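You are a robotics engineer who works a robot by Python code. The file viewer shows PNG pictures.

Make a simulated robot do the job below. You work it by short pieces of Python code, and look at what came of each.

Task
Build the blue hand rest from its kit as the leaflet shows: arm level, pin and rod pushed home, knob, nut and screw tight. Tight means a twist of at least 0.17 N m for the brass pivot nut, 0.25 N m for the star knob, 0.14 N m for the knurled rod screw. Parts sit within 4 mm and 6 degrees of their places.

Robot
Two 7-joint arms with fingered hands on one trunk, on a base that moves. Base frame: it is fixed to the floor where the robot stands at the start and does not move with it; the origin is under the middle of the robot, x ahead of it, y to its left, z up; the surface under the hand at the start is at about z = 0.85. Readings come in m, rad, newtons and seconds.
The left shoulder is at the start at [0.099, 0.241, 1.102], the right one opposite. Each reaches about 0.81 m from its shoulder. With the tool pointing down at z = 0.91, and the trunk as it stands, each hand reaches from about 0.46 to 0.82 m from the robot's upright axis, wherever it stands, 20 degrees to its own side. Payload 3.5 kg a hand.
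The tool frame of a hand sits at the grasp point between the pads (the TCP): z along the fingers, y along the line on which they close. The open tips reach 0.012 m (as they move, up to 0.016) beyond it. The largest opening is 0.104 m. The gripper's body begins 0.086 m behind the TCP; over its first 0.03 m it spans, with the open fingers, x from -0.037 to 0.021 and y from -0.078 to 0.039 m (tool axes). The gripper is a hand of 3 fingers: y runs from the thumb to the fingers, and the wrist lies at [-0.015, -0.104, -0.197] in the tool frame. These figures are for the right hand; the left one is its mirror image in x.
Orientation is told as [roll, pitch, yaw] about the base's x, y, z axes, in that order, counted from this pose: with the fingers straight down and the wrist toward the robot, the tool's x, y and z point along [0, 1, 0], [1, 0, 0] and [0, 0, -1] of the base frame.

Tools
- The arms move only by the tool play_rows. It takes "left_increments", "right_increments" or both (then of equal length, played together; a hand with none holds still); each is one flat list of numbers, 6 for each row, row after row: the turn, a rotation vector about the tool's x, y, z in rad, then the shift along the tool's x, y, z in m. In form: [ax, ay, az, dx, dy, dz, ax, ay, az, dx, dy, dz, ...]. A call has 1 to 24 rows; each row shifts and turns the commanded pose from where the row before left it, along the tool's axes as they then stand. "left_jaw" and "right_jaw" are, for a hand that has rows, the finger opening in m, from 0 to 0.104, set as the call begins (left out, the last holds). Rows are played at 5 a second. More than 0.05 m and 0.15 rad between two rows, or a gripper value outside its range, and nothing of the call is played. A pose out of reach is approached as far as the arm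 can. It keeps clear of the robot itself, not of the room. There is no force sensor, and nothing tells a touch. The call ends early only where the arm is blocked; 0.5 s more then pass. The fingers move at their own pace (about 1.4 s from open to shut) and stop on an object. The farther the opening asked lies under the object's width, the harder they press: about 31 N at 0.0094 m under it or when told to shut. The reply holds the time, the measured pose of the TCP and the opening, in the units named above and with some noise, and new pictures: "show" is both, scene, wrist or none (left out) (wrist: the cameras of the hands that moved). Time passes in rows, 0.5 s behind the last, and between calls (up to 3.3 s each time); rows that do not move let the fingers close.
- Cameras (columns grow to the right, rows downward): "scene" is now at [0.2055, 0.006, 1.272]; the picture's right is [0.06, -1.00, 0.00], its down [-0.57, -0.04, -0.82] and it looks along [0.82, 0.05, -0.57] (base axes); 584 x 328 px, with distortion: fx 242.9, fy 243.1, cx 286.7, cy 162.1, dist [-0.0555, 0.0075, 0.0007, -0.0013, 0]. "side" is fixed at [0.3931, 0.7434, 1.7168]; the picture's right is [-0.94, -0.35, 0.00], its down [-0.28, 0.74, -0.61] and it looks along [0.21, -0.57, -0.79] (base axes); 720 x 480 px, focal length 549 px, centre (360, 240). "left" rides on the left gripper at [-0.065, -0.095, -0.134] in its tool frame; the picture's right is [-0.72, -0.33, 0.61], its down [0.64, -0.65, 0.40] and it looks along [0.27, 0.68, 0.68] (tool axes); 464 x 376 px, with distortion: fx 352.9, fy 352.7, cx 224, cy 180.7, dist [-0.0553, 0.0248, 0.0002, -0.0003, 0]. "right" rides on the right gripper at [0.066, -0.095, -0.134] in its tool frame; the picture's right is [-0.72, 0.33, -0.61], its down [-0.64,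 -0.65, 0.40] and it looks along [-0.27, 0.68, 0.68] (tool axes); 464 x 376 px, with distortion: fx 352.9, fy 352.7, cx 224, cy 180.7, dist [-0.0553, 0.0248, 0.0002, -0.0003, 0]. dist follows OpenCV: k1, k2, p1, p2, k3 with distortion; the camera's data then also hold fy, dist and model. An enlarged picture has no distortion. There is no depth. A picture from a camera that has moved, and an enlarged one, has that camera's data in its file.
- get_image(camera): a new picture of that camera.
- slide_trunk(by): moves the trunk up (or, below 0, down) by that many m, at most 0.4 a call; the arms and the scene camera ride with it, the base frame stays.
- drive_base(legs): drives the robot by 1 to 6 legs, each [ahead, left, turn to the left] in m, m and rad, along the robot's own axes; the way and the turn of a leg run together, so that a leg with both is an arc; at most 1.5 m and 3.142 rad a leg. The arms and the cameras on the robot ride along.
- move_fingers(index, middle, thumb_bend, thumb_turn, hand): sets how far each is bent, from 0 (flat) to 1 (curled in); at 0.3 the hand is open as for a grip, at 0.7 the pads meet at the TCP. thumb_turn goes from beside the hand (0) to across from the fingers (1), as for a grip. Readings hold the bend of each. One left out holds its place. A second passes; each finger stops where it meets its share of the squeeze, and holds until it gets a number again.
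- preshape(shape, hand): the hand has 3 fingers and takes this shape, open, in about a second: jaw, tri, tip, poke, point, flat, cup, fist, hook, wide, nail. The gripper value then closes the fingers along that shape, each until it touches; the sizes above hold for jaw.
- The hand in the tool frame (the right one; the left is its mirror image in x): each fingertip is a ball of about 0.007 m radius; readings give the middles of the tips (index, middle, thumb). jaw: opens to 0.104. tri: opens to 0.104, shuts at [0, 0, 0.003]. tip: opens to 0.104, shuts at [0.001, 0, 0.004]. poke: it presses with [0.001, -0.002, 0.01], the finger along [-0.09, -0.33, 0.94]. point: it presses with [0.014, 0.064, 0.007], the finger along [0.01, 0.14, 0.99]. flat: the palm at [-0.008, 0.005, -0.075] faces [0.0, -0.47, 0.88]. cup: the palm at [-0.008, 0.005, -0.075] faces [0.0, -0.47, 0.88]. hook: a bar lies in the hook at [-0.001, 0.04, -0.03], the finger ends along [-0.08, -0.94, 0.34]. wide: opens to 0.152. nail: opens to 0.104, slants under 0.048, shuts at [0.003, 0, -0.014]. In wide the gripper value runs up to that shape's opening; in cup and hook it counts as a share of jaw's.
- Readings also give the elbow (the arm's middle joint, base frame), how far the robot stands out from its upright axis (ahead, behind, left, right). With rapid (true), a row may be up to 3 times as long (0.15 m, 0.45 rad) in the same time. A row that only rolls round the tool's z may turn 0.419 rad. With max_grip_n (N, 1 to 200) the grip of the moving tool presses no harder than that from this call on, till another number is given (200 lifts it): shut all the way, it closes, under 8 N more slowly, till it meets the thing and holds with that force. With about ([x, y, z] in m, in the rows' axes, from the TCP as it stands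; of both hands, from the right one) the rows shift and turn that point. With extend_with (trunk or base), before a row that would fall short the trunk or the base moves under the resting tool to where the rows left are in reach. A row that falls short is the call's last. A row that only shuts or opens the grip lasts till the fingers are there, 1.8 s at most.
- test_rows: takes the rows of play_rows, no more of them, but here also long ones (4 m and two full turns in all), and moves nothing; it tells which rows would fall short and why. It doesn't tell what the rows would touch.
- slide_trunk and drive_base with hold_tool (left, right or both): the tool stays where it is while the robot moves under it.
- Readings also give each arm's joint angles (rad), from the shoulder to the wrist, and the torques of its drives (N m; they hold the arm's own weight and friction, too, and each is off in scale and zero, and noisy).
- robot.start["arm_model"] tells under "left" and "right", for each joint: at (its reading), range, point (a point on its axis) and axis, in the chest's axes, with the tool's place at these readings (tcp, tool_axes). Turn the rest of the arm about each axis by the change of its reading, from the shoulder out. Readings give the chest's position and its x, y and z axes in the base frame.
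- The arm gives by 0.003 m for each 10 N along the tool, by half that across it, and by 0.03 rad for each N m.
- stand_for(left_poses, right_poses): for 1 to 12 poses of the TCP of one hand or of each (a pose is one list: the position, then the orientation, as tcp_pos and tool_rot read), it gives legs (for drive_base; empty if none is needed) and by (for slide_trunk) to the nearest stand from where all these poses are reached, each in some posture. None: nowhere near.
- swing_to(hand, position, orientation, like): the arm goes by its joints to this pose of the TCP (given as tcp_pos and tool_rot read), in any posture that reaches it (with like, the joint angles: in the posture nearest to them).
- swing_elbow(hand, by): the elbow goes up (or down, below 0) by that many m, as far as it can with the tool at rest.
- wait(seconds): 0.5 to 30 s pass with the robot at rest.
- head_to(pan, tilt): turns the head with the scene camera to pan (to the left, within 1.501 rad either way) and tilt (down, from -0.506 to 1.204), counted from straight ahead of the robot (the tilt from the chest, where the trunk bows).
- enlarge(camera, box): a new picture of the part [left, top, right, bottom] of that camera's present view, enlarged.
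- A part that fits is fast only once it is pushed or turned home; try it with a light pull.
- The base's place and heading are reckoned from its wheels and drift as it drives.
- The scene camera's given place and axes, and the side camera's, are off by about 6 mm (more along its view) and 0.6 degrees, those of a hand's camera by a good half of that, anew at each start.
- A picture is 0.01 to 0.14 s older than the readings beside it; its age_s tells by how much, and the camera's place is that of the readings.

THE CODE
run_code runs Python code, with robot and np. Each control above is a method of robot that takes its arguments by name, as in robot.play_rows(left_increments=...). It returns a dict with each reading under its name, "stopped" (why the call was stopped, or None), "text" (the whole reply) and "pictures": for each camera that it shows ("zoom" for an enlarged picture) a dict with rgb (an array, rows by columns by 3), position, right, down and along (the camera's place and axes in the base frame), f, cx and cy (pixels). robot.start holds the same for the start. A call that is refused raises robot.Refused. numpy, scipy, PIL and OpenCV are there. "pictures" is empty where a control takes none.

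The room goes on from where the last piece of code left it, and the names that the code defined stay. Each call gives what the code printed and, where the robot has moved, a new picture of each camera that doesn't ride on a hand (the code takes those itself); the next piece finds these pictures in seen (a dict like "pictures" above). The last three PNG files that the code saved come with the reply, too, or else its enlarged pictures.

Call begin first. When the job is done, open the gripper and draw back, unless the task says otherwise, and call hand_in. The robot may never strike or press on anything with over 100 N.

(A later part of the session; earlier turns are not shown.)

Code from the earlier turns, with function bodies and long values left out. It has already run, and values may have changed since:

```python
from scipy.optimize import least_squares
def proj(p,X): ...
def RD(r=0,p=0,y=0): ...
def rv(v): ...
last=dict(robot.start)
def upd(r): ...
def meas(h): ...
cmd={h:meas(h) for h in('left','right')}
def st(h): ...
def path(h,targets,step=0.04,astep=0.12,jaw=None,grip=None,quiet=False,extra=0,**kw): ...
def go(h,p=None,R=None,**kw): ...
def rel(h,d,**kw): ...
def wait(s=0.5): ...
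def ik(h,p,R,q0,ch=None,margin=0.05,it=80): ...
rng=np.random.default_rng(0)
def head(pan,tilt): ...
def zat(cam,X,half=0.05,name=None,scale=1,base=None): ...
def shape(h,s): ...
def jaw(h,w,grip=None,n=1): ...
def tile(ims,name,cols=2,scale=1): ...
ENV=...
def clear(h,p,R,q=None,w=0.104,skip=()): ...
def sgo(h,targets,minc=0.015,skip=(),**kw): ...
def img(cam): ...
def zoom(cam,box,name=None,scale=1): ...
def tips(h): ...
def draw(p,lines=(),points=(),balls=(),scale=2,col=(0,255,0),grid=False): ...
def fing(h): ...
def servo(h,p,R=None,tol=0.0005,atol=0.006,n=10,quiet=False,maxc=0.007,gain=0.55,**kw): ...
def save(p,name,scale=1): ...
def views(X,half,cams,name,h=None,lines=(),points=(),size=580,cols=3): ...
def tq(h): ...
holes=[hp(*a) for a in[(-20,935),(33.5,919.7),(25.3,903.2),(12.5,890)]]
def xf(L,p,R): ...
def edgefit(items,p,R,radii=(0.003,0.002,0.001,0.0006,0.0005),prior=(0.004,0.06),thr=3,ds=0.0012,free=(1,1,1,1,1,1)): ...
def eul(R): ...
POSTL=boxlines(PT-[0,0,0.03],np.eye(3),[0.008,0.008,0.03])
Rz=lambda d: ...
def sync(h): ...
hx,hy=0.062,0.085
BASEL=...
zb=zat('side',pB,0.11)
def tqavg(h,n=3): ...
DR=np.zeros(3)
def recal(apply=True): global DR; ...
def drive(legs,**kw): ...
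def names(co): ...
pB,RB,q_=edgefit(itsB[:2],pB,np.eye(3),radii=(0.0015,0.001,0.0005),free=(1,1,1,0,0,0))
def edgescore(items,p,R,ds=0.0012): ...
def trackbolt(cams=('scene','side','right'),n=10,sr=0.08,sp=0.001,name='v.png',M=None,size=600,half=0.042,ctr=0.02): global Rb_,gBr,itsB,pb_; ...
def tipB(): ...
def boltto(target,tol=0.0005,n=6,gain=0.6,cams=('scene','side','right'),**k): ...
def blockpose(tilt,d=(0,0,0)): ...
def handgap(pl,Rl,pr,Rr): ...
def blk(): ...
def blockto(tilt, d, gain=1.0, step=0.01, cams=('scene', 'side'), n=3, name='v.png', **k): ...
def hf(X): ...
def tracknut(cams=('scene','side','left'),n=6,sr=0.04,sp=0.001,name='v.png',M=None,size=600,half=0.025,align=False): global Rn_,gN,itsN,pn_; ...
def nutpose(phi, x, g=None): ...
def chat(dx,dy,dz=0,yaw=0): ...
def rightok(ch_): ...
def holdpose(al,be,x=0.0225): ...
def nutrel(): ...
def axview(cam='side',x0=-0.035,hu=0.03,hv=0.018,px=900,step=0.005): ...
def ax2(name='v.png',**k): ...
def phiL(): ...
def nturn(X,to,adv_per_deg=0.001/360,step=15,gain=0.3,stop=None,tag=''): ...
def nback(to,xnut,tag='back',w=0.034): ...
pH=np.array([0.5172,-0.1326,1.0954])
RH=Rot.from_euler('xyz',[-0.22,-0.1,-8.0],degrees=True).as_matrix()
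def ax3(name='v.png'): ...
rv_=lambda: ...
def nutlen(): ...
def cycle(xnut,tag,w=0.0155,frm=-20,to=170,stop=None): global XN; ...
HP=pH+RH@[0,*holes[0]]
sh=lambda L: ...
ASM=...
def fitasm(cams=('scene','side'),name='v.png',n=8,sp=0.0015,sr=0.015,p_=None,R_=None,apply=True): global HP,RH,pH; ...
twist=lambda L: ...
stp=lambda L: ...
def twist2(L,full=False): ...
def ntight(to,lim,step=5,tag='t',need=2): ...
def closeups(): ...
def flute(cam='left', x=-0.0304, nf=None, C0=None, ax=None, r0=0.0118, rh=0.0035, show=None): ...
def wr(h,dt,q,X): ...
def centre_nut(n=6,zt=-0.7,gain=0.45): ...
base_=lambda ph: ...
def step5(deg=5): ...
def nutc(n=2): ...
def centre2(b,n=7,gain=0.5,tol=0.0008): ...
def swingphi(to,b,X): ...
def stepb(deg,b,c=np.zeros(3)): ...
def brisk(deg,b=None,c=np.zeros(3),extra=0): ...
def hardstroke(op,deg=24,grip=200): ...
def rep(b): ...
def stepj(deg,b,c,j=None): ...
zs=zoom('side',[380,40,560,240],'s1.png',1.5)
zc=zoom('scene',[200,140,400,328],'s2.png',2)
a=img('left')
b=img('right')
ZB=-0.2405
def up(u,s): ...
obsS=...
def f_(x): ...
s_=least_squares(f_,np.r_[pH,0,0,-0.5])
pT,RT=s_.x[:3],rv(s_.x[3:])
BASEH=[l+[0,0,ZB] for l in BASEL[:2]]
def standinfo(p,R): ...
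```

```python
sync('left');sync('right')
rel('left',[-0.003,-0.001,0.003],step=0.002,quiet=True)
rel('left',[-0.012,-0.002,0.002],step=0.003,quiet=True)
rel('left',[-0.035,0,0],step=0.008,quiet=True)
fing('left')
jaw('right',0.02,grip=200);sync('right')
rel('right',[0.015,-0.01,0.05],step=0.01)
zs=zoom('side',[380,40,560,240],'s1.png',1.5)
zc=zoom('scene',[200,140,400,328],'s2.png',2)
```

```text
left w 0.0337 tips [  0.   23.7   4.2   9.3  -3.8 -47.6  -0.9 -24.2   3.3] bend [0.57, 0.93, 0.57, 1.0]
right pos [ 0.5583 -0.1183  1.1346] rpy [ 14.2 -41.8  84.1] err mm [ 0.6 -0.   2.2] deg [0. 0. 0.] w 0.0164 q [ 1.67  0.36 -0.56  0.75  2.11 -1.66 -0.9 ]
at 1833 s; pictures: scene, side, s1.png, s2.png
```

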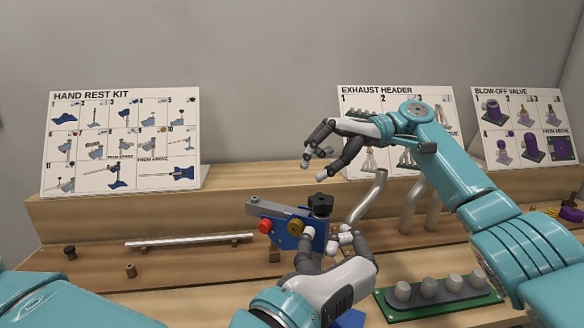

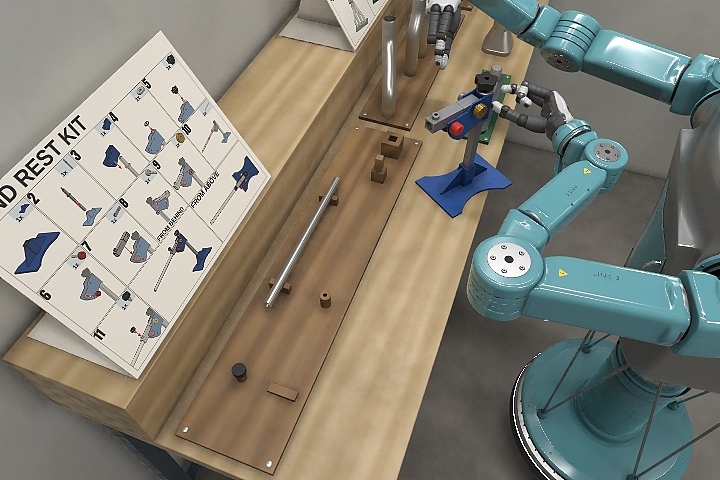

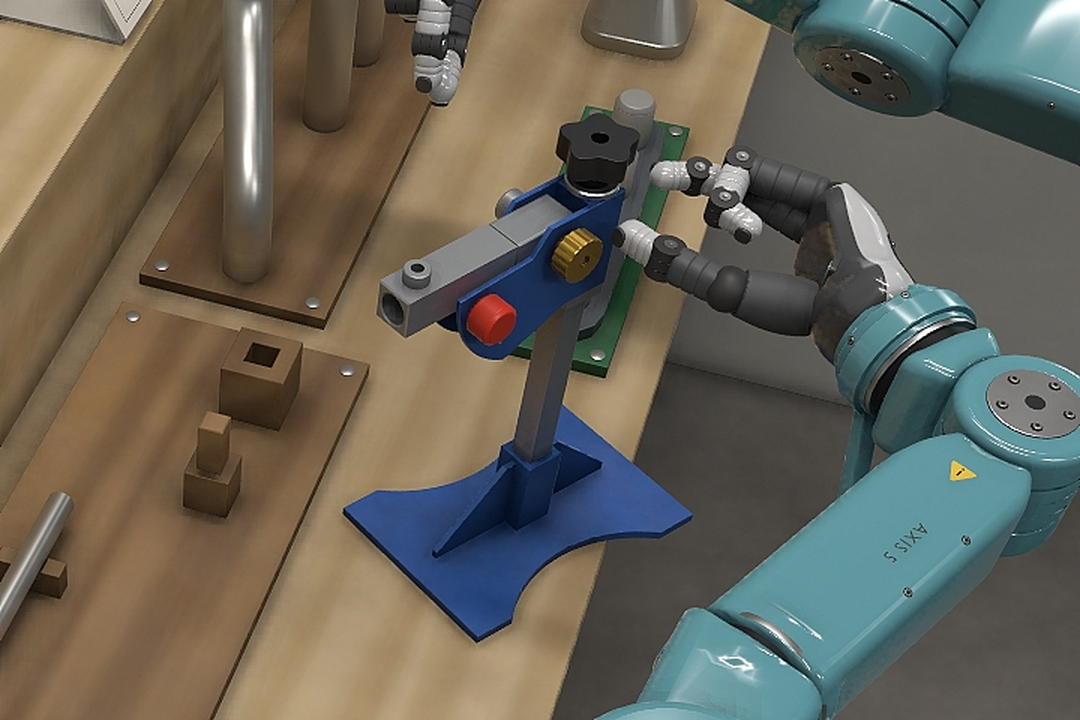

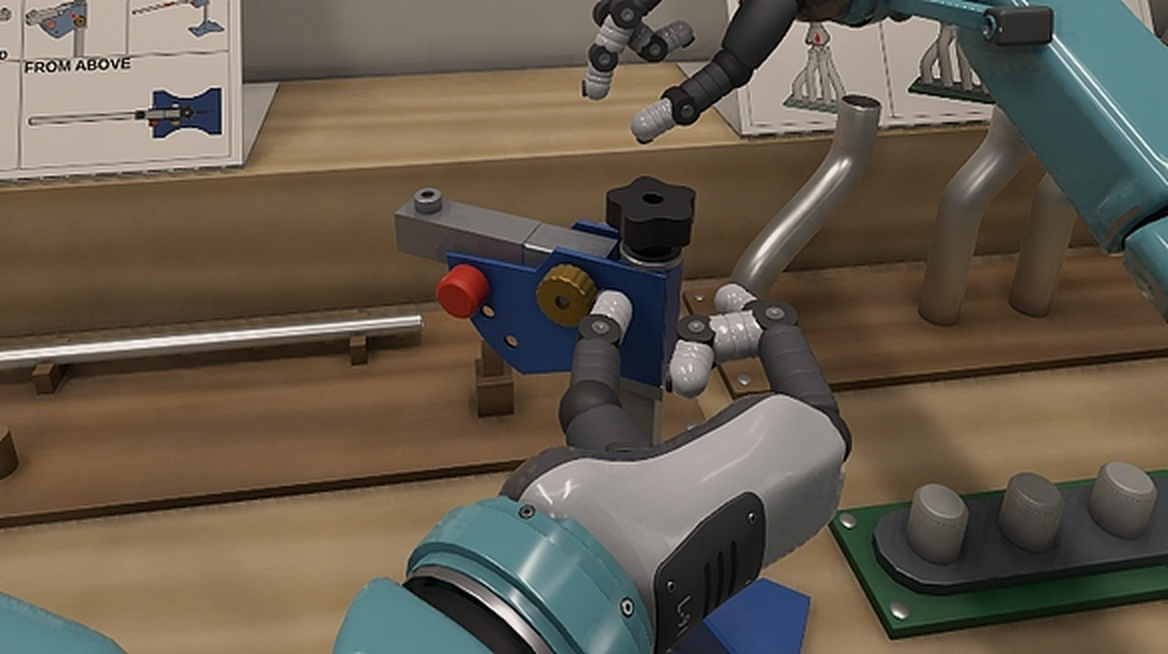

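```python
def ptfit(obsS,p0,y0):
    def f_(x):
        R=rv(x[3:]);return np.concatenate([proj(z,x[:3]+R@np.array(b))[0]-u for z,u,b in obsS])
    s_=least_squares(f_,np.r_[p0,0,0,np.radians(y0)]);print(f_(s_.x).round(1));return s_.x[:3],rv(s_.x[3:])
obsS=[(zs,up((344,511),1.5),(0.062,0.085,ZB)),(zs,up((477,637),1.5),(-0.062,0.085,ZB)),(zs,up((692,516),1.5),(-0.062,-0.085,ZB)),(zs,up((565,405),1.5),(0.062,-0.085,ZB)),
(zs,up((585,257),1.5),(-0.0304,0.0298,-0.0148)),(zs,up((497,322),1.5),(-0.031,0.0835,-0.0291)),(zs,up((416,267),1.5),(0,0.116,0.0036)),
(zc,up((457,292),2),(-0.031,0.0835,-0.0291)),(zc,up((427,194),2),(0,0.116,0.0036)),(zc,up((561,301),2),(-0.0304,0.0298,-0.0148)),(zc,up((810,598),2),(0.062,-0.085,ZB))]
pT,RT=ptfit(obsS,pT,-33);standinfo(pT,RT)
print('left tips in head',((tips('left')-pT)@RT*1000).round(1))
print(ENV)
st('left');print(tq('left'))
a=img('left');save(draw(a,xf(list(ASM['scene']),pT,RT),scale=2),'a.png')
```

```text
[ 0.8 -1.   1.1  2.1  2.7  1.3 -4.6 -3.6 -0.7  2.8  0.8  1.7 -0.9 -3.1 -0.6  1.3  2.3 -2.5 -0.5 -0.5 -0.1  1.6]
head [ 0.4686 -0.1093  1.0966] yaw -35.1 tilt [0.  0.1] base centre [ 0.4685 -0.1096  0.8511] {'BL': [0.5682, -0.0758, 0.8511], 'FL': [0.4667, -0.0044, 0.851], 'FR': [0.3689, -0.1435, 0.8512], 'BR': [0.4703, -0.2148, 0.8512]}
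left tips in head [[-12.3 -39.7  -6.4]
 [-71.3 -39.3   1. ]
 [-36.4   2.5  -9.5]]
{'table': ([0.4, -1.5, 0.5], [1.1, 0.6, 0.858]), 'shelf': ([0.79, -1.5, 0.8], [1.1, 0.6, 1.0]), 'leaf1': ([0.79, 0.12, 1.0], [1.1, 0.56, 1.06]), 'leaf1b': ([0.82, 0.12, 1.06], [1.1, 0.56, 1.14]), 'leaf1c': ([0.86, 0.12, 1.14], [1.1, 0.56, 1.27]), 'leaf2': ([0.79, -1.3, 1.0], [1.1, -0.28, 1.06]), 'leaf2b': ([0.82, -1.3, 1.06], [1.1, -0.28, 1.14]), 'leaf2c': ([0.86, -1.3, 1.14], [1.1, -0.28, 1.27]), 'pipes': ([0.63, -0.72, 0.85], [0.77, -0.33, 1.055]), 'pipe1': ([0.67, -0.33, 0.85], [0.76, -0.24, 0.99]), 'green': ([0.44, -0.52, 0.85], [0.54, -0.24, 0.905]), 'post': ([0.498, -0.145, 0.85], [0.526, -0.118, 1.118]), 'base': ([0.498, -0.2, 0.85], [0.53, -0.07, 0.906]), 'pin': ([0.62, 0.267, 0.85], [0.642, 0.289, 0.892]), 'screw': ([0.695, 0.443, 0.85], [0.723, 0.47, 0.895]), 'rod': ([0.711, 0.02, 0.85], [0.731, 0.33, 0.892]), 'holder': ([0.625, -0.162, 0.85], [0.665, -0.12, 0.9]), 'bracket': ([0.495, -0.157, 1.02], [0.543, -0.036, 1.125]), 'peg': ([0.637, -0.057, 0.85], [0.652, -0.042, 0.922]), 'pegb': ([0.631, -0.063, 0.85], [0.658, -0.036, 0.892]), 'pinH': ([0.493, -0.062, 1.054], [0.556, -0.036, 1.078]), 'armH': ([0.513, -0.115, 1.068], [0.547, -0.003, 1.1])}
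left pos [ 0.4345 -0.1107  1.0889] rpy [ 90.4  -3.3 -97.2] err mm [ 5.   1.5 -4.5] deg [-1.   0.6  0.1] w 0.0332 q [ 1.75  0.22 -1.56  2.26 -0.06 -1.27  0.03]
[11.3  -1.19  4.74  0.94 -0.79  0.14 -0.05]
at 1833 s; pictures: a.png
```

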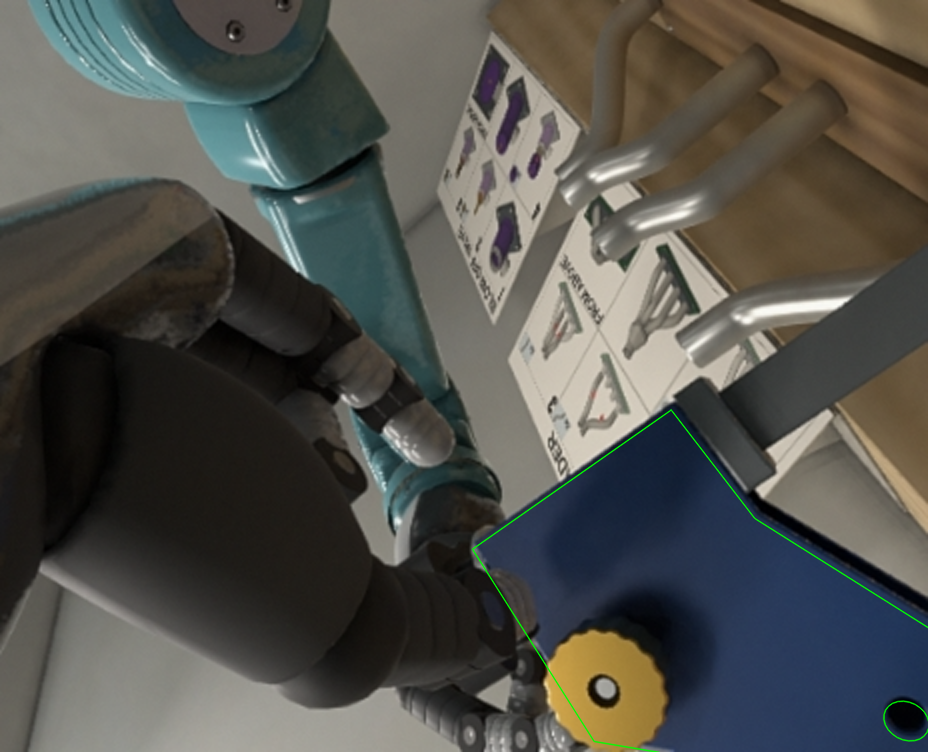

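```python
pH,RH=pT.copy(),Rz(-35.1);pH[2]=1.0955;HP=pH+RH@[0,*holes[0]]
def setenv():
    for k in ['post','base','bracket','pinH','armH']: ENV.pop(k,None)
    for k in [k for k in ENV if k.startswith('S_')]: ENV.pop(k)
    def add(n,c,hs):
        c=pH+RH@np.array(c);ENV['S_'+n]=((c-hs).tolist(),(c+hs).tolist())
    add('post',(0,0,-0.14),np.array([0.012,0.012,0.105]));add('knob',(0,0,0.012),np.array([0.022,0.022,0.018]))
    for i,y in enumerate([0,0.025,0.05,0.075]): add('br%d'%i,(0,y,-0.04),np.array([0.018,0.018,0.04]))
    for i,y in enumerate([0.1,0.12]): add('bl%d'%i,(0,y,-0.012),np.array([0.014,0.014,0.016]))
    add('nut',(-0.022,0.03,-0.015),np.array([0.012,0.013,0.013]));add('pin',(-0.022,0.0835,-0.029),np.array([0.012,0.012,0.012]));add('bolt',(0.02,0.03,-0.015),np.array([0.009]*3));add('pint',(0.02,0.0835,-0.029),np.array([0.008]*3))
    for i,y in enumerate([-0.03,0.03]): add('rib%d'%i,(0,y,-0.225),np.array([0.012,0.018,0.02]))
setenv();sync('left')
rel('left',[-0.03,0.0,0.0],step=0.01)
for yw in [-20,-35,-50,-65]:
  for pt_ in [0,-15,-30]:
    Rt=RD(0,pt_,yw);o=[]
    for X in [(0.355,-0.118,0.865),(0.445,-0.2,0.865)]:
        q,ok=ik('left',np.array(X),Rt,np.array(last['left_joint angles']));o.append((ok,np.round(q,2).tolist(),clear('left',np.array(X),Rt,q,0.0,skip=('table',))))
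    print(yw,pt_,Rt[:,2].round(2),o)
```

```text
left pos [ 0.4057 -0.1103  1.0896] rpy [ 90.4  -3.3 -97.3] err mm [1.2 0.4 0.7] deg [-0.  -0.  -0.1] w 0.0332 q [ 1.75  0.18 -1.57  2.34 -0.07 -1.39  0.03]
-20 0 [ 0.  0. -1.] [(True, [0.68, -0.34, -0.97, 1.94, -0.21, -1.96, 0.57], (0.037, 'S_rib0', 7)), (True, [1.29, -0.35, -1.2, 1.31, 0.37, -1.59, 1.0], (0.01, 'green', 6))]
-20 -15 [ 0.24 -0.09 -0.97] [(True, [0.86, -0.12, -1.26, 2.08, -0.17, -1.85, 0.93], (0.047, 'S_rib0', 7)), (True, [1.02, -0.33, -1.15, 1.52, -0.09, -1.54, 0.91], (0.013, 'green', 6))]
-20 -30 [ 0.47 -0.17 -0.87] [(True, [0.86, -0.01, -1.46, 2.13, -0.44, -1.71, 1.07], (0.059, 'S_rib0', 7)), (True, [0.97, -0.23, -1.31, 1.63, -0.34, -1.42, 1.07], (0.017, 'green', 6))]
-35 0 [ 0.  0. -1.] [(True, [0.97, -0.12, -1.1, 1.98, 0.29, -1.84, 0.73], (0.038, 'S_rib0', 7)), (True, [1.16, -0.34, -1.03, 1.36, 0.33, -1.53, 0.61], (0.003, 'green', 6))]
-35 -15 [ 0.21 -0.15 -0.97] [(True, [0.92, 0.01, -1.23, 2.14, 0.07, -1.65, 0.82], (0.047, 'S_rib0', 7)), (True, [1.07, -0.21, -1.15, 1.6, 0.14, -1.37, 0.75], (0.008, 'green', 6))]
-35 -30 [ 0.41 -0.29 -0.87] [(True, [0.91, 0.15, -1.41, 2.22, -0.23, -1.45, 0.99], (0.057, 'S_rib0', 7)), (True, [1.02, -0.09, -1.29, 1.72, -0.12, -1.19, 0.94], (0.015, 'green', 6))]
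-50 0 [ 0.  0. -1.] [(True, [1.05, -0.03, -1.09, 1.98, 0.51, -1.69, 0.56], (0.041, 'S_rib0', 7)), (True, [1.24, -0.27, -1.07, 1.35, 0.58, -1.4, 0.41], (-0.002, 'green', 6))]
-50 -15 [ 0.17 -0.2  -0.97] [(True, [1.0, 0.13, -1.2, 2.15, 0.33, -1.43, 0.67], (0.049, 'S_rib0', 7)), (True, [1.16, -0.11, -1.17, 1.6, 0.43, -1.18, 0.55], (0.005, 'green', 6))]
-50 -30 [ 0.32 -0.38 -0.87] [(True, [0.97, 0.29, -1.35, 2.24, 0.03, -1.14, 0.85], (0.057, 'S_rib0', 7)), (True, [1.1, 0.03, -1.29, 1.73, 0.17, -0.93, 0.76], (0.014, 'green', 6))]
-65 0 [ 0.  0. -1.] [(True, [1.15, 0.05, -1.13, 1.93, 0.76, -1.51, 0.38], (0.047, 'S_rib0', 7)), (True, [1.35, -0.21, -1.15, 1.29, 0.87, -1.25, 0.16], (-0.018, 'S_br0', 13))]
-65 -15 [ 0.11 -0.23 -0.97] [(True, [1.1, 0.23, -1.21, 2.1, 0.63, -1.2, 0.46], (0.052, 'S_rib0', 7)), (True, [1.27, -0.03, -1.23, 1.53, 0.78, -0.98, 0.28], (0.002, 'S_post', 12))]
-65 -30 [ 0.21 -0.45 -0.87] [(True, [1.07, 0.39, -1.33, 2.17, 0.37, -0.83, 0.63], (0.058, 'S_rib0', 7)), (True, [1.24, 0.11, -1.35, 1.65, 0.57, -0.64, 0.5], (0.005, 'S_rib0', 8))]
at 1834 s; pictures: scene, side
```

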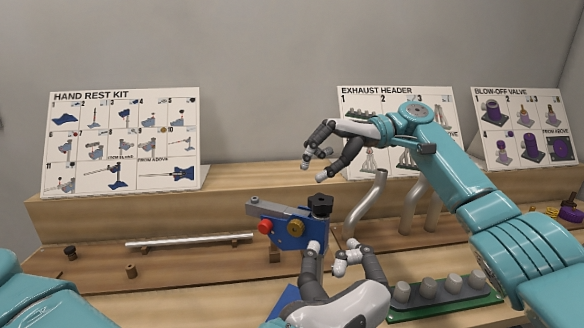

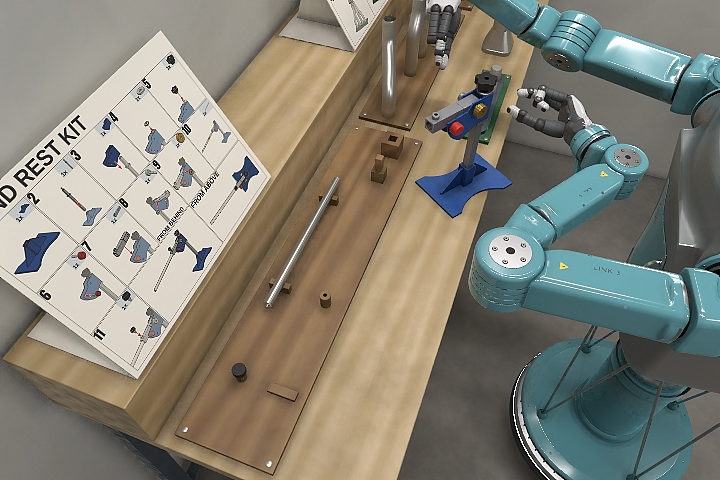

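```python
Rpk=RD(0,-30,-35)
shape('left','poke');fing('left');sync('left')
ok=sgo('left',[(np.array([0.385,-0.10,1.04]),cmd['left'][1]),(np.array([0.355,-0.105,0.93]),Rpk)],step=0.025,astep=0.12)
if ok:
    go('left',np.array([0.350,-0.115,0.875]),Rpk,step=0.015)
print(tips('left'))
Z=views(np.array([0.385,-0.13,0.86]),0.07,['scene','side','left'],'a.png',h='left',lines=xf(BASEH,pH,RH))
```

```text
left w 0.0 tips [  0.1  13.8   6.1   8.5  -3.2 -40.8 -35.5  39.3 -30.1] bend [0.59, 0.89, 0.0, 0.08]
NOT MOVED (0.035, 'S_knob', 1) True left hand would fall short: row 1, 2 (row 1: the arm would meet the robot's body; short by 0.01 m and 0.0 rad; the last pose is in reach with the trunk moved by 0.05 m; with extend_with the robot looks for a place from which the rows are in reach)
left fingertips at the last pose, as now bent (base frame): [[0.366, -0.114, 0.932], [0.34, -0.085, 0.965], [0.349, -0.146, 0.977]]
[[ 0.4103 -0.1249  1.0902]
 [ 0.3659 -0.1018  1.0973]
 [ 0.3712 -0.1478  1.0559]]
at 1836 s; pictures: scene, side, a.png
```

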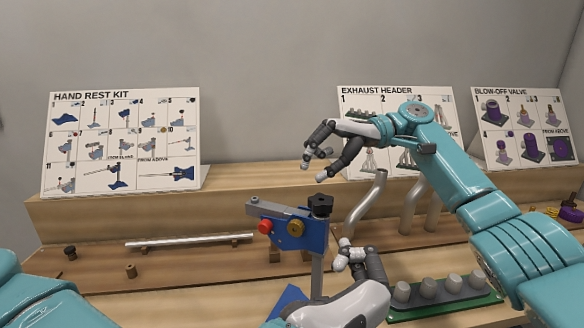

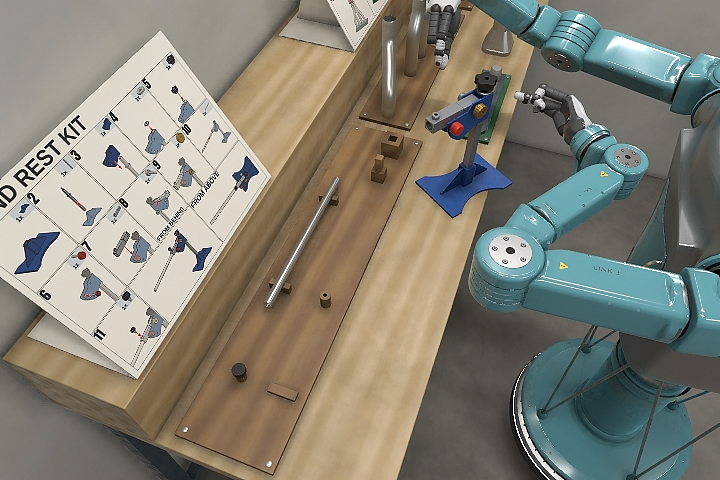

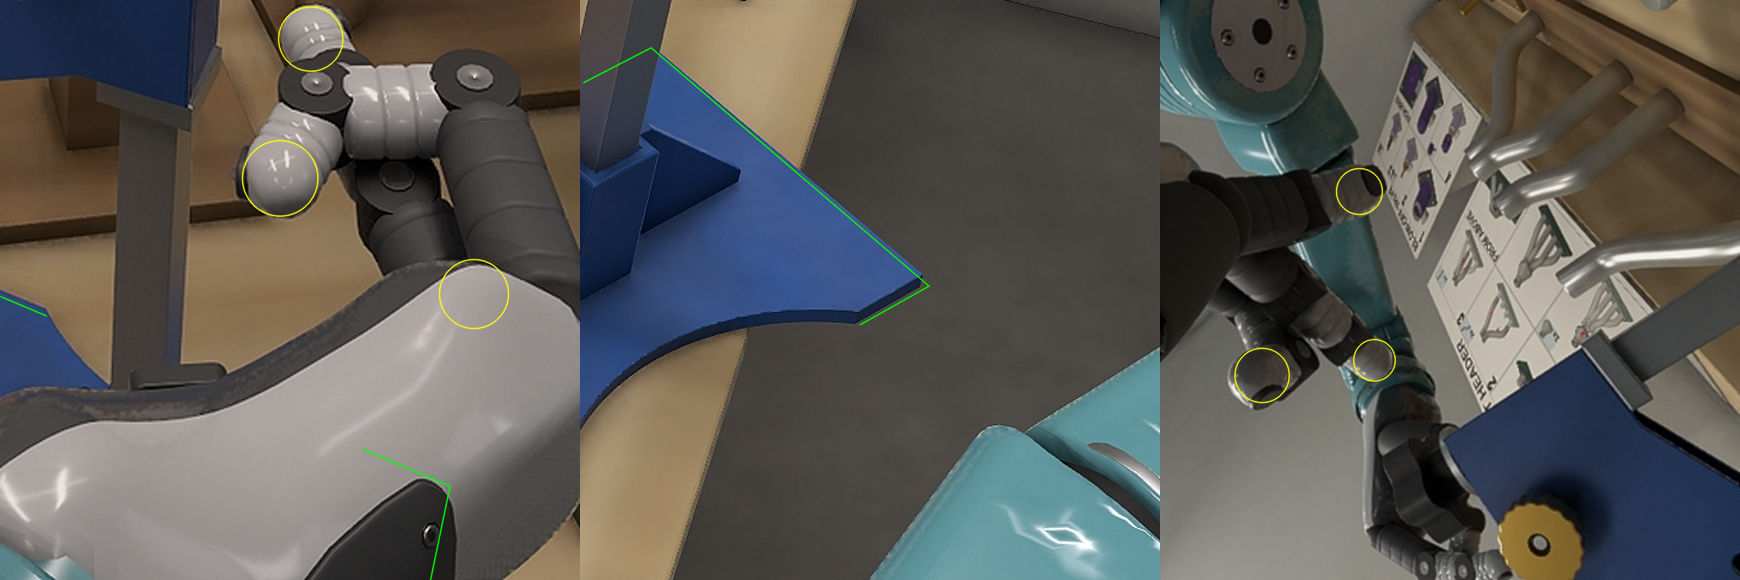

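```python
sync('right')
ok=sgo('right',[(np.array([0.55,-0.17,1.19]),cmd['right'][1]),(np.array([0.52,-0.28,1.17]),RD(50,-20,40)),(np.array([0.50,-0.29,1.10]),RD(85,0,0))],step=0.03,astep=0.12)
```

```text
right pos [ 0.4988 -0.289   1.0992] rpy [84.9  0.3 -0.1] err mm [-1.2  1.  -0.8] deg [-0.1  0.3 -0.1] w 0.0164 q [ 0.76  1.28 -0.32  1.73  2.51 -0.74  0.43]
at 1840 s; pictures: scene, side
```

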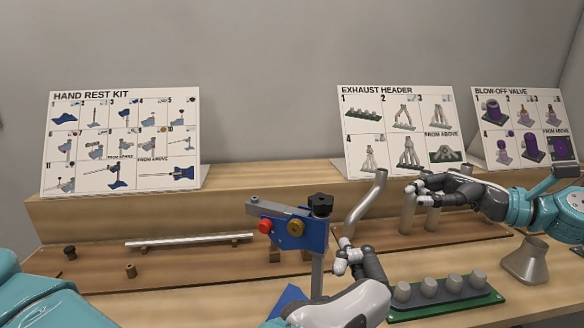

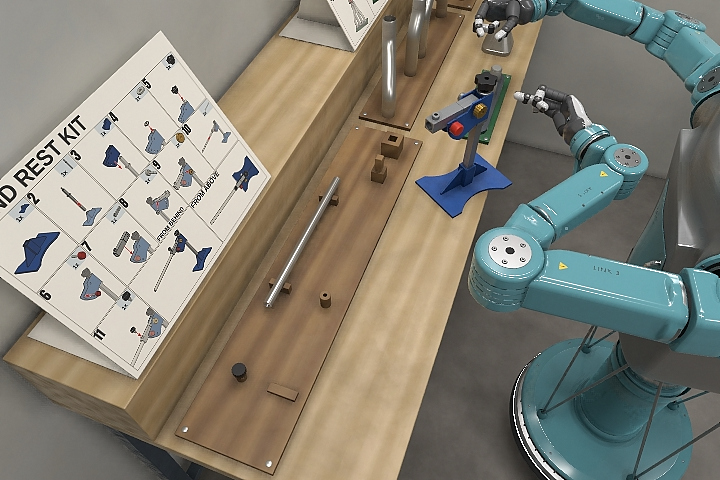

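```python
drive([[-0.08,0,0]])
recal()
st('left')
ok=sgo('left',[(np.array([0.335,-0.105,1.0]),cmd['left'][1]),(np.array([0.345,-0.105,0.93]),Rpk)],step=0.025,astep=0.12)
if ok:
    go('left',np.array([0.345,-0.112,0.875]),Rpk,step=0.015)
print(tips('left'))
head(-0.15,0.6)
Z=views(np.array([0.385,-0.13,0.86]),0.07,['scene','side','left'],'a.png',h='left',lines=xf(BASEH,pH,RH))
```

```text
[-0.1242, -0.0012, 0.002] [-0.0452, 0.0002, 1.1077]
drift [1.4335 0.6882 2.9944] rms 0.12 [78, 72]
left pos [ 0.3247 -0.1102  1.0899] rpy [ 90.4  -3.3 -97.2] err mm [0. 0. 0.] deg [0. 0. 0.] w 0.0 q [ 1.75  0.18 -1.57  2.34 -0.07 -1.4   0.02]
left pos [ 0.3458 -0.1045  0.9292] rpy [ -0.1 -30.3 -35.1] err mm [ 0.8  0.5 -0.8] deg [-0.2 -0.2 -0.2] w 0.0 q [ 1.06  0.15 -1.16  2.17  0.06 -1.41  0.86]
left pos [ 0.3446 -0.112   0.8747] rpy [  0.2 -30.3 -35.2] err mm [-0.4 -0.  -0.3] deg [-0.1 -0.3 -0.2] w 0.0 q [ 0.97  0.18 -1.25  2.09 -0.06 -1.28  0.9 ]
[[ 0.3565 -0.1204  0.8761]
 [ 0.327  -0.0891  0.9135]
 [ 0.3404 -0.1525  0.9213]]
at 1854 s; pictures: scene, side, a.png
```

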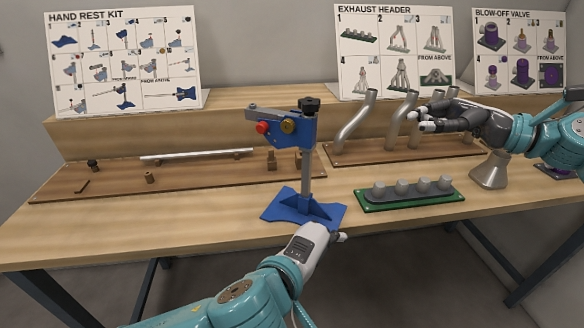

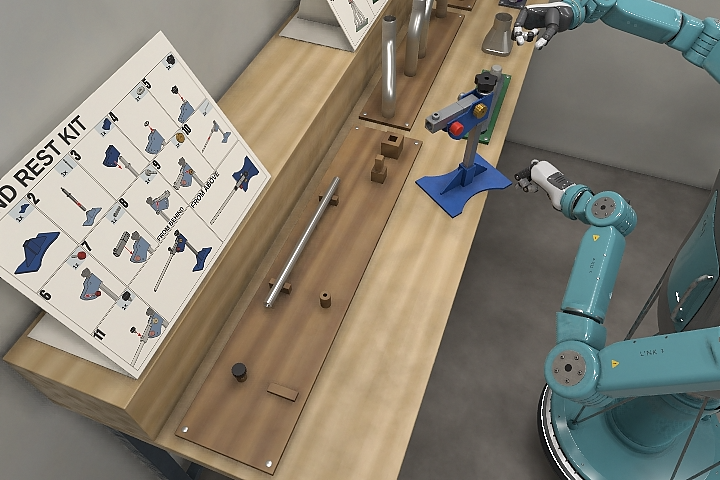

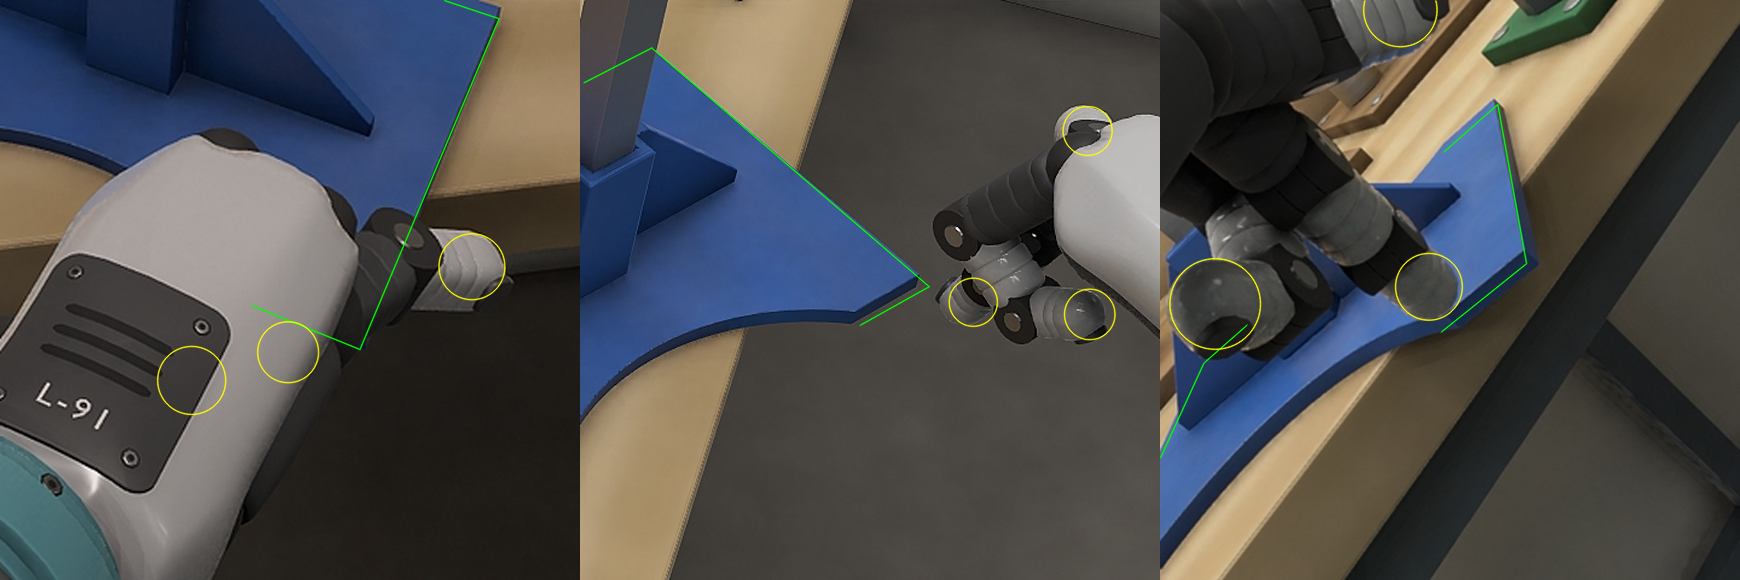

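```python
bI=np.array(last['left_fingertips'])[0].copy();print(bI)
BASEH=[l+[0,0,-0.2397] for l in BASEL[:2]]
def fitstand(p_=None,yaw=None,n=10,sp=0.003,sr=0.03,name='v.png',cams=('scene','side'),apply=True):
    global pH,RH,HP
    p_=pH if p_ is None else np.array(p_);R_=RH if yaw is None else Rz(yaw)
    it=[(zat(c,p_+R_@[0,0.06,-0.03],0.075),ASM.get(c,ASM['scene'])) for c in cams]+[(zat(c,p_+[0,0,-0.24],0.105),BASEH) for c in cams]
    out=[]
    for k in range(n):
        Q=Rz(np.degrees(rng.normal(0,sr))*(k>0));p1=p_+np.r_[rng.normal(0,sp,2),0]*(k>0)
        p2,R2,q=edgefit(it,p1,Q@R_,radii=(0.004,0.002,0.001,0.0005),prior=(np.array([0.01,0.01,0.002]),np.array([0.008,0.008,0.1])))
        out.append((edgescore(it,p2,R2),p2,R2,q))
    out.sort(key=lambda o:-o[0]);_,p,R,q=out[0];print('scores',[round(o[0]) for o in out[:5]],q);standinfo(p,R)
    if name: tile([draw(z,xf(L,p,R),scale=440/z['rgb'].shape[0]) for z,L in it],name,2)
    if apply: pH,RH=p,R;HP=pH+RH@[0,*holes[0]];setenv()
fitstand(name=None)
def yawH(): return np.degrees(np.arctan2(-RH[0,1],RH[1,1]))
def arcpush(deg,goal=(0.513,-0.1305),gy=0.0,z=0.8582):
    c=(pH+RH@[0,0,-0.245])[:2];y0=yawH();th=np.radians(gy-y0);Q=np.array([[np.cos(th),-np.sin(th)],[np.sin(th),np.cos(th)]])
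    cor=np.linalg.solve(np.eye(2)-Q,np.array(goal)-Q@c);s=c+(Rz(y0)@[-0.0685,-0.071,0])[:2];print('cor',cor,'start',s)
    tg=[]
    for a in np.linspace(0,deg,int(deg/1.0)+1):
        q=cor+(Rz(a)@np.r_[s-cor,0])[:2];tg.append((np.r_[q,z]-Rpk@bI,Rpk))
    return tg
tg=arcpush(14)
n_=(Rz(yawH())@[-1,0,0])
go('left',tg[0][0]+n_*0.01,Rpk,step=0.006,quiet=True);servo('left',tg[0][0]+n_*0.008,Rpk,tol=0.001,n=3)
tl0=tqavg('left',1);off=cmd['left'][0]-meas('left')[0]
path('left',[(p+off*0.5,R) for p,R in tg],step=0.003)
print(wr('left',tq('left')-tl0,last['left_joint angles'],tips('left')[0])[:3].round(1),tips('left')[0])
fitstand(pH+[0.012,-0.013,0],yawH()+13,sp=0.006,sr=0.07,n=14)
```

```text
[0.     0.0133 0.0061]
scores [1144, 1141, 1139, 1137, 1136] (1172, 0.25)
head [ 0.4709 -0.1092  1.0957] yaw -33.4 tilt [0.  0.3] base centre [ 0.4707 -0.1105  0.8502] {'BL': [0.5692, -0.0737, 0.85], 'FL': [0.4657, -0.0055, 0.8496], 'FR': [0.3722, -0.1474, 0.8505], 'BR': [0.4757, -0.2156, 0.8508]}
cor [ 0.5251 -0.05  ] start [ 0.3744 -0.1321]
left at [ 0.3563 -0.1208  0.8585] off mm [ 0.47 -1.42  1.67] deg [ 0.08  0.2  -0.15] cmd off [-0.6 -0.2  0.7] n 2
left pos [ 0.3857 -0.1569  0.8555] rpy [ -0.1 -29.7 -35.2] err mm [-0.7  0.2 -0.8] deg [ 0.1  0.3 -0.2] w 0.0 q [ 1.01  0.05 -1.24  1.8  -0.06 -1.13  0.9 ]
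[4.2 0.7 0.9] [ 0.3835 -0.1567  0.8524]
scores [1129, 1126, 1075, 890, 881] (1148, 0.23)
head [ 0.4804 -0.1147  1.0955] yaw -23.3 tilt [-0.3  0.5] base centre [ 0.4819 -0.1168  0.8501] {'BL': [0.5724, -0.0632, 0.8501], 'FL': [0.4585, -0.0142, 0.849], 'FR': [0.3914, -0.1704, 0.85], 'BR': [0.5053, -0.2194, 0.8511]}
at 1862 s; pictures: scene, side, v.png
```

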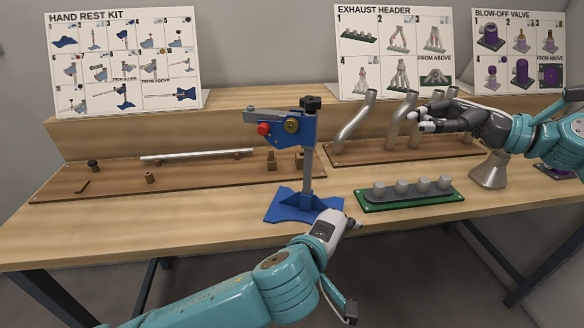

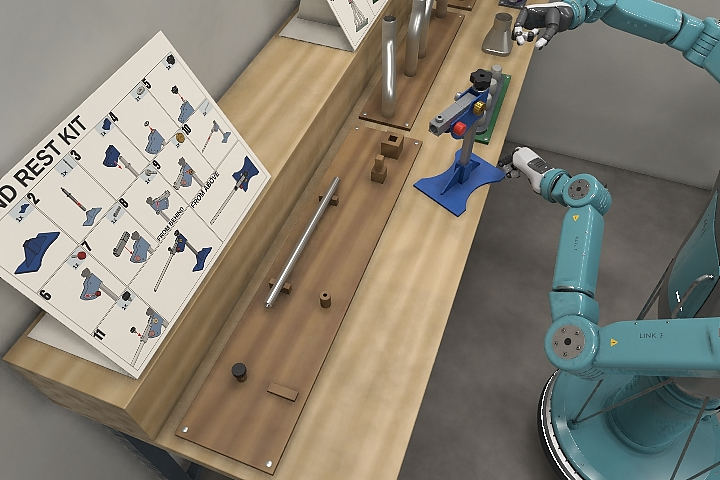

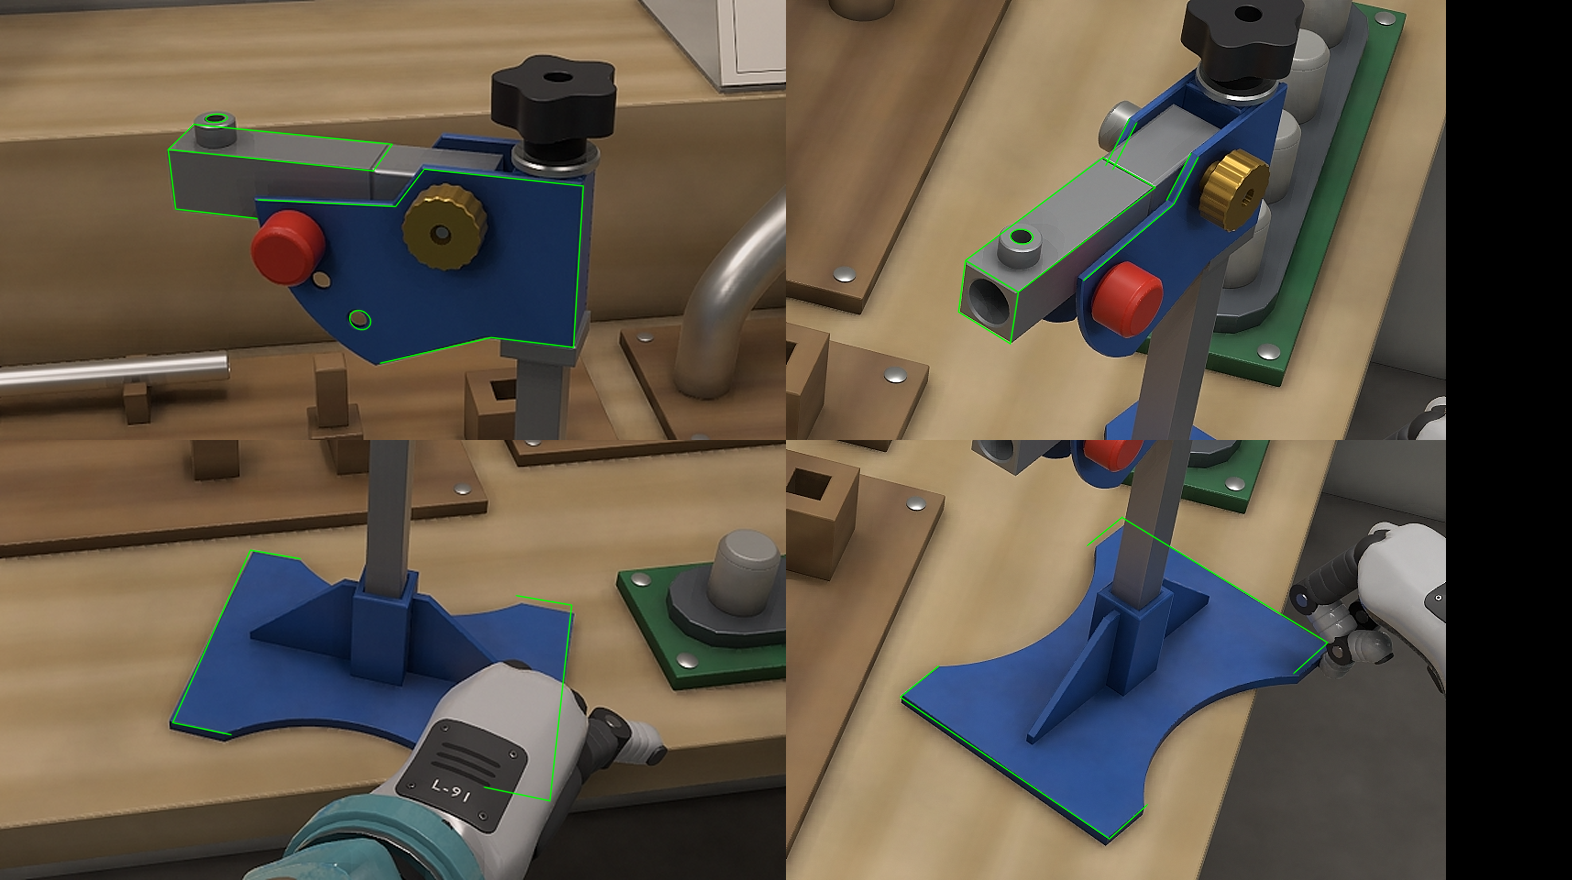

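```python
n_=(Rz(yawH())@[-1,0,0])
rel('left',n_*0.025,step=0.006,quiet=True);rel('left',n_*0.02+[0,0,0.02],step=0.01,quiet=True)
jaw('left',0.01);shape('left','jaw') if False else None
rel('left',n_*0.045+[0,0,0.02],step=0.015,quiet=True)
shape('left','jaw');jaw('left',0.0,grip=15);wait(0.5);fing('left');sync('left')
print((np.array(last['left_fingertips'])@Rpk.T*1000).round(1))
```

```text
left w 0.0035 tips [ -2.   34.1   4.1  11.5   3.7   4.1 -25.1  47.9 -31.3] bend [0.49, 0.71, 0.7, 0.0]
[[ 24.7 -19.8  13.5]
 [ 10.9   6.4  -1.7]
 [  6.8 -35.4  51.1]]
at 1879 s; pictures: scene, side
```

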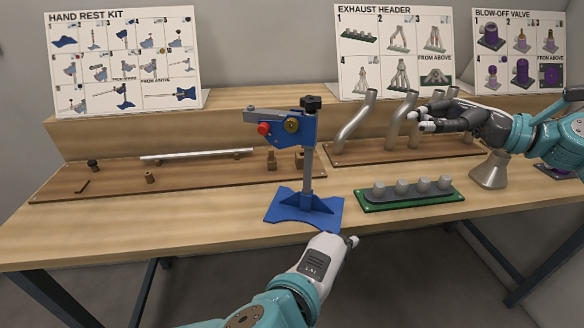

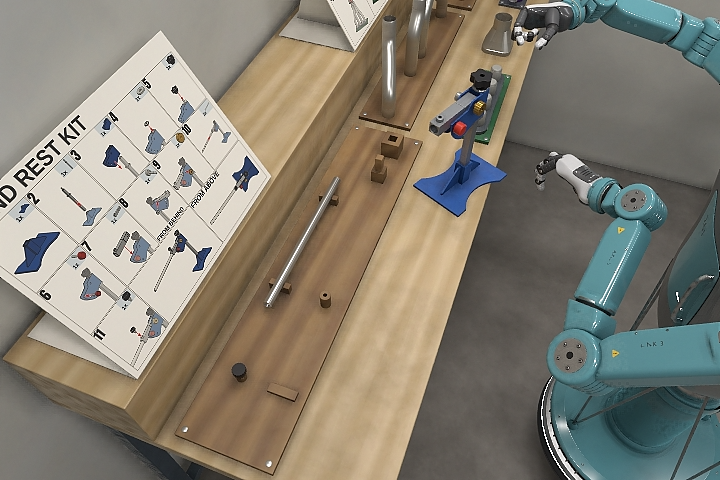

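```python
jaw('left',0.104,grip=200);fing('left')
if last['left_bend'][3]<0.9:
    upd(robot.move_fingers(hand='left',index=0.1,middle=0.1,thumb_bend=0.1));fing('left')
    upd(robot.move_fingers(hand='left',thumb_turn=1.0));fing('left')
    shape('left','jaw');fing('left')
jaw('left',0.03);fing('left');jaw('left',0.0,grip=15);wait(0.5);fing('left');sync('left')
print((np.array(last['left_fingertips'])@Rpk.T*1000).round(1));st('left')
```

```text
left w 0.0461 tips [  2.7  60.9   1.   13.3  59.    3.9 -14.3  44.9 -40.5] bend [0.28, 0.3, 1.0, 0.0]
left w 0.0262 tips [ -8.6  85.  -11.9  10.6  92.4  -7.2 -18.4  49.3 -30.4] bend [0.1, 0.1, 0.72, 0.0]
left w 0.1087 tips [ -8.6  85.  -11.9  10.6  92.4  -7.2 -76.3 -19.  -20.7] bend [0.1, 0.1, 0.32, 0.33]
left w 0.1019 tips [ -6.3  57.    3.1  11.1  59.5   4.5  -0.6 -59.2   1.8] bend [0.31, 0.3, 0.31, 0.97]
left w 0.0301 tips [ -6.   21.7   3.9  11.6  21.9   3.8  -0.1 -22.4   3.5] bend [0.59, 0.59, 0.58, 1.0]
left w 0.0001 tips [-1.5  3.1  4.1 10.9  1.6  2.8  1.8 -4.1  1.8] bend [0.7, 0.72, 0.71, 1.0]
[[ 3.  -3.9 -2. ]
 [ 8.5  7.3 -1.6]
 [-1.1  3.  -3.6]]
left pos [ 0.3045 -0.1212  0.8943] rpy [ -0.1 -29.8 -35.1] err mm [0. 0. 0.] deg [0. 0. 0.] w 0.0001 q [ 0.96  0.11 -1.28  2.19 -0.1  -1.45  0.9 ]
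at 1892 s; pictures: scene, side
```

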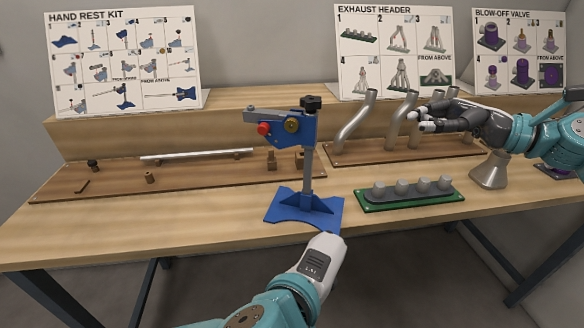

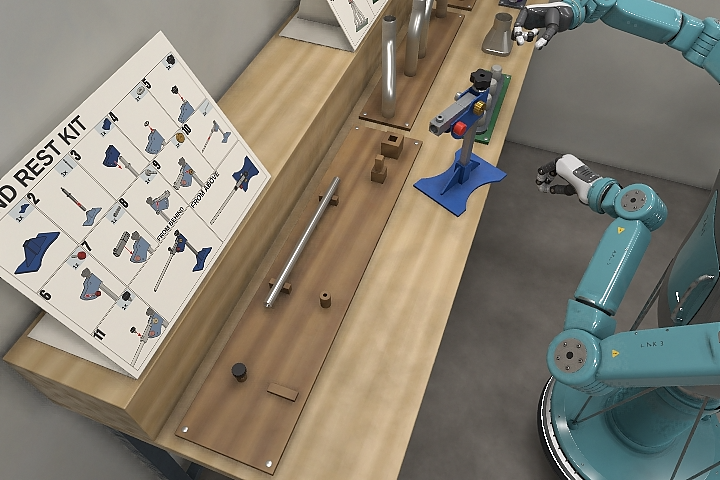

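```python
bI=np.array([0.004,0.003,0.0035])
def dopush(deg,first=False,dy=0.0):
    tg=arcpush(deg,z=0.8588,gy=1.0)
    n_=(Rz(yawH())@[-1,0,0])
    if first:
        go('left',tg[0][0]+n_*0.015+[0,0,0.003],Rpk,step=0.015,quiet=True);servo('left',tg[0][0]+n_*0.010,Rpk,tol=0.001,n=3)
    tl0=tqavg('left',1)
    path('left',[(p,R) for p,R in tg[0 if first else 2:]],step=0.003)
    print(wr('left',tq('left')-tl0,last['left_joint angles'],tips('left')[0])[:3].round(1),tips('left'))
dopush(13,True)
fitstand(pH+[0.015,-0.007,0],yawH()+11,sp=0.005,sr=0.05,n=14)
```

```text
cor [ 0.5294 -0.0513] start [ 0.391 -0.155]
left at [ 0.3756 -0.151   0.8597] off mm [-0.31  0.82 -0.63] deg [ 0.04  0.23 -0.12] cmd off [-0.3  1.3 -1.5] n 2
left pos [ 0.4105 -0.1837  0.8659] rpy [ -0.1 -30.1 -35. ] err mm [-1.5  0.5  5.6] deg [-0.1 -0.   0. ] w 0.0001 q [ 1.12 -0.03 -1.28  1.64 -0.02 -1.08  0.96]
[ 6.2 -0.5 -4.3] [[ 0.4076 -0.1908  0.8632]
 [ 0.4174 -0.175   0.8648]
 [ 0.4058 -0.1795  0.8592]]
scores [1089, 1082, 1080, 1074, 1030] (1107, 0.2)
head [ 0.4895 -0.1178  1.0959] yaw -12.5 tilt [-0.4  0.6] base centre [ 0.4912 -0.1205  0.8504] {'BL': [0.5702, -0.051, 0.8502], 'FL': [0.4491, -0.0241, 0.849], 'FR': [0.4123, -0.1901, 0.8506], 'BR': [0.5333, -0.2169, 0.8518]}
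at 1903 s; pictures: scene, side, v.png
```

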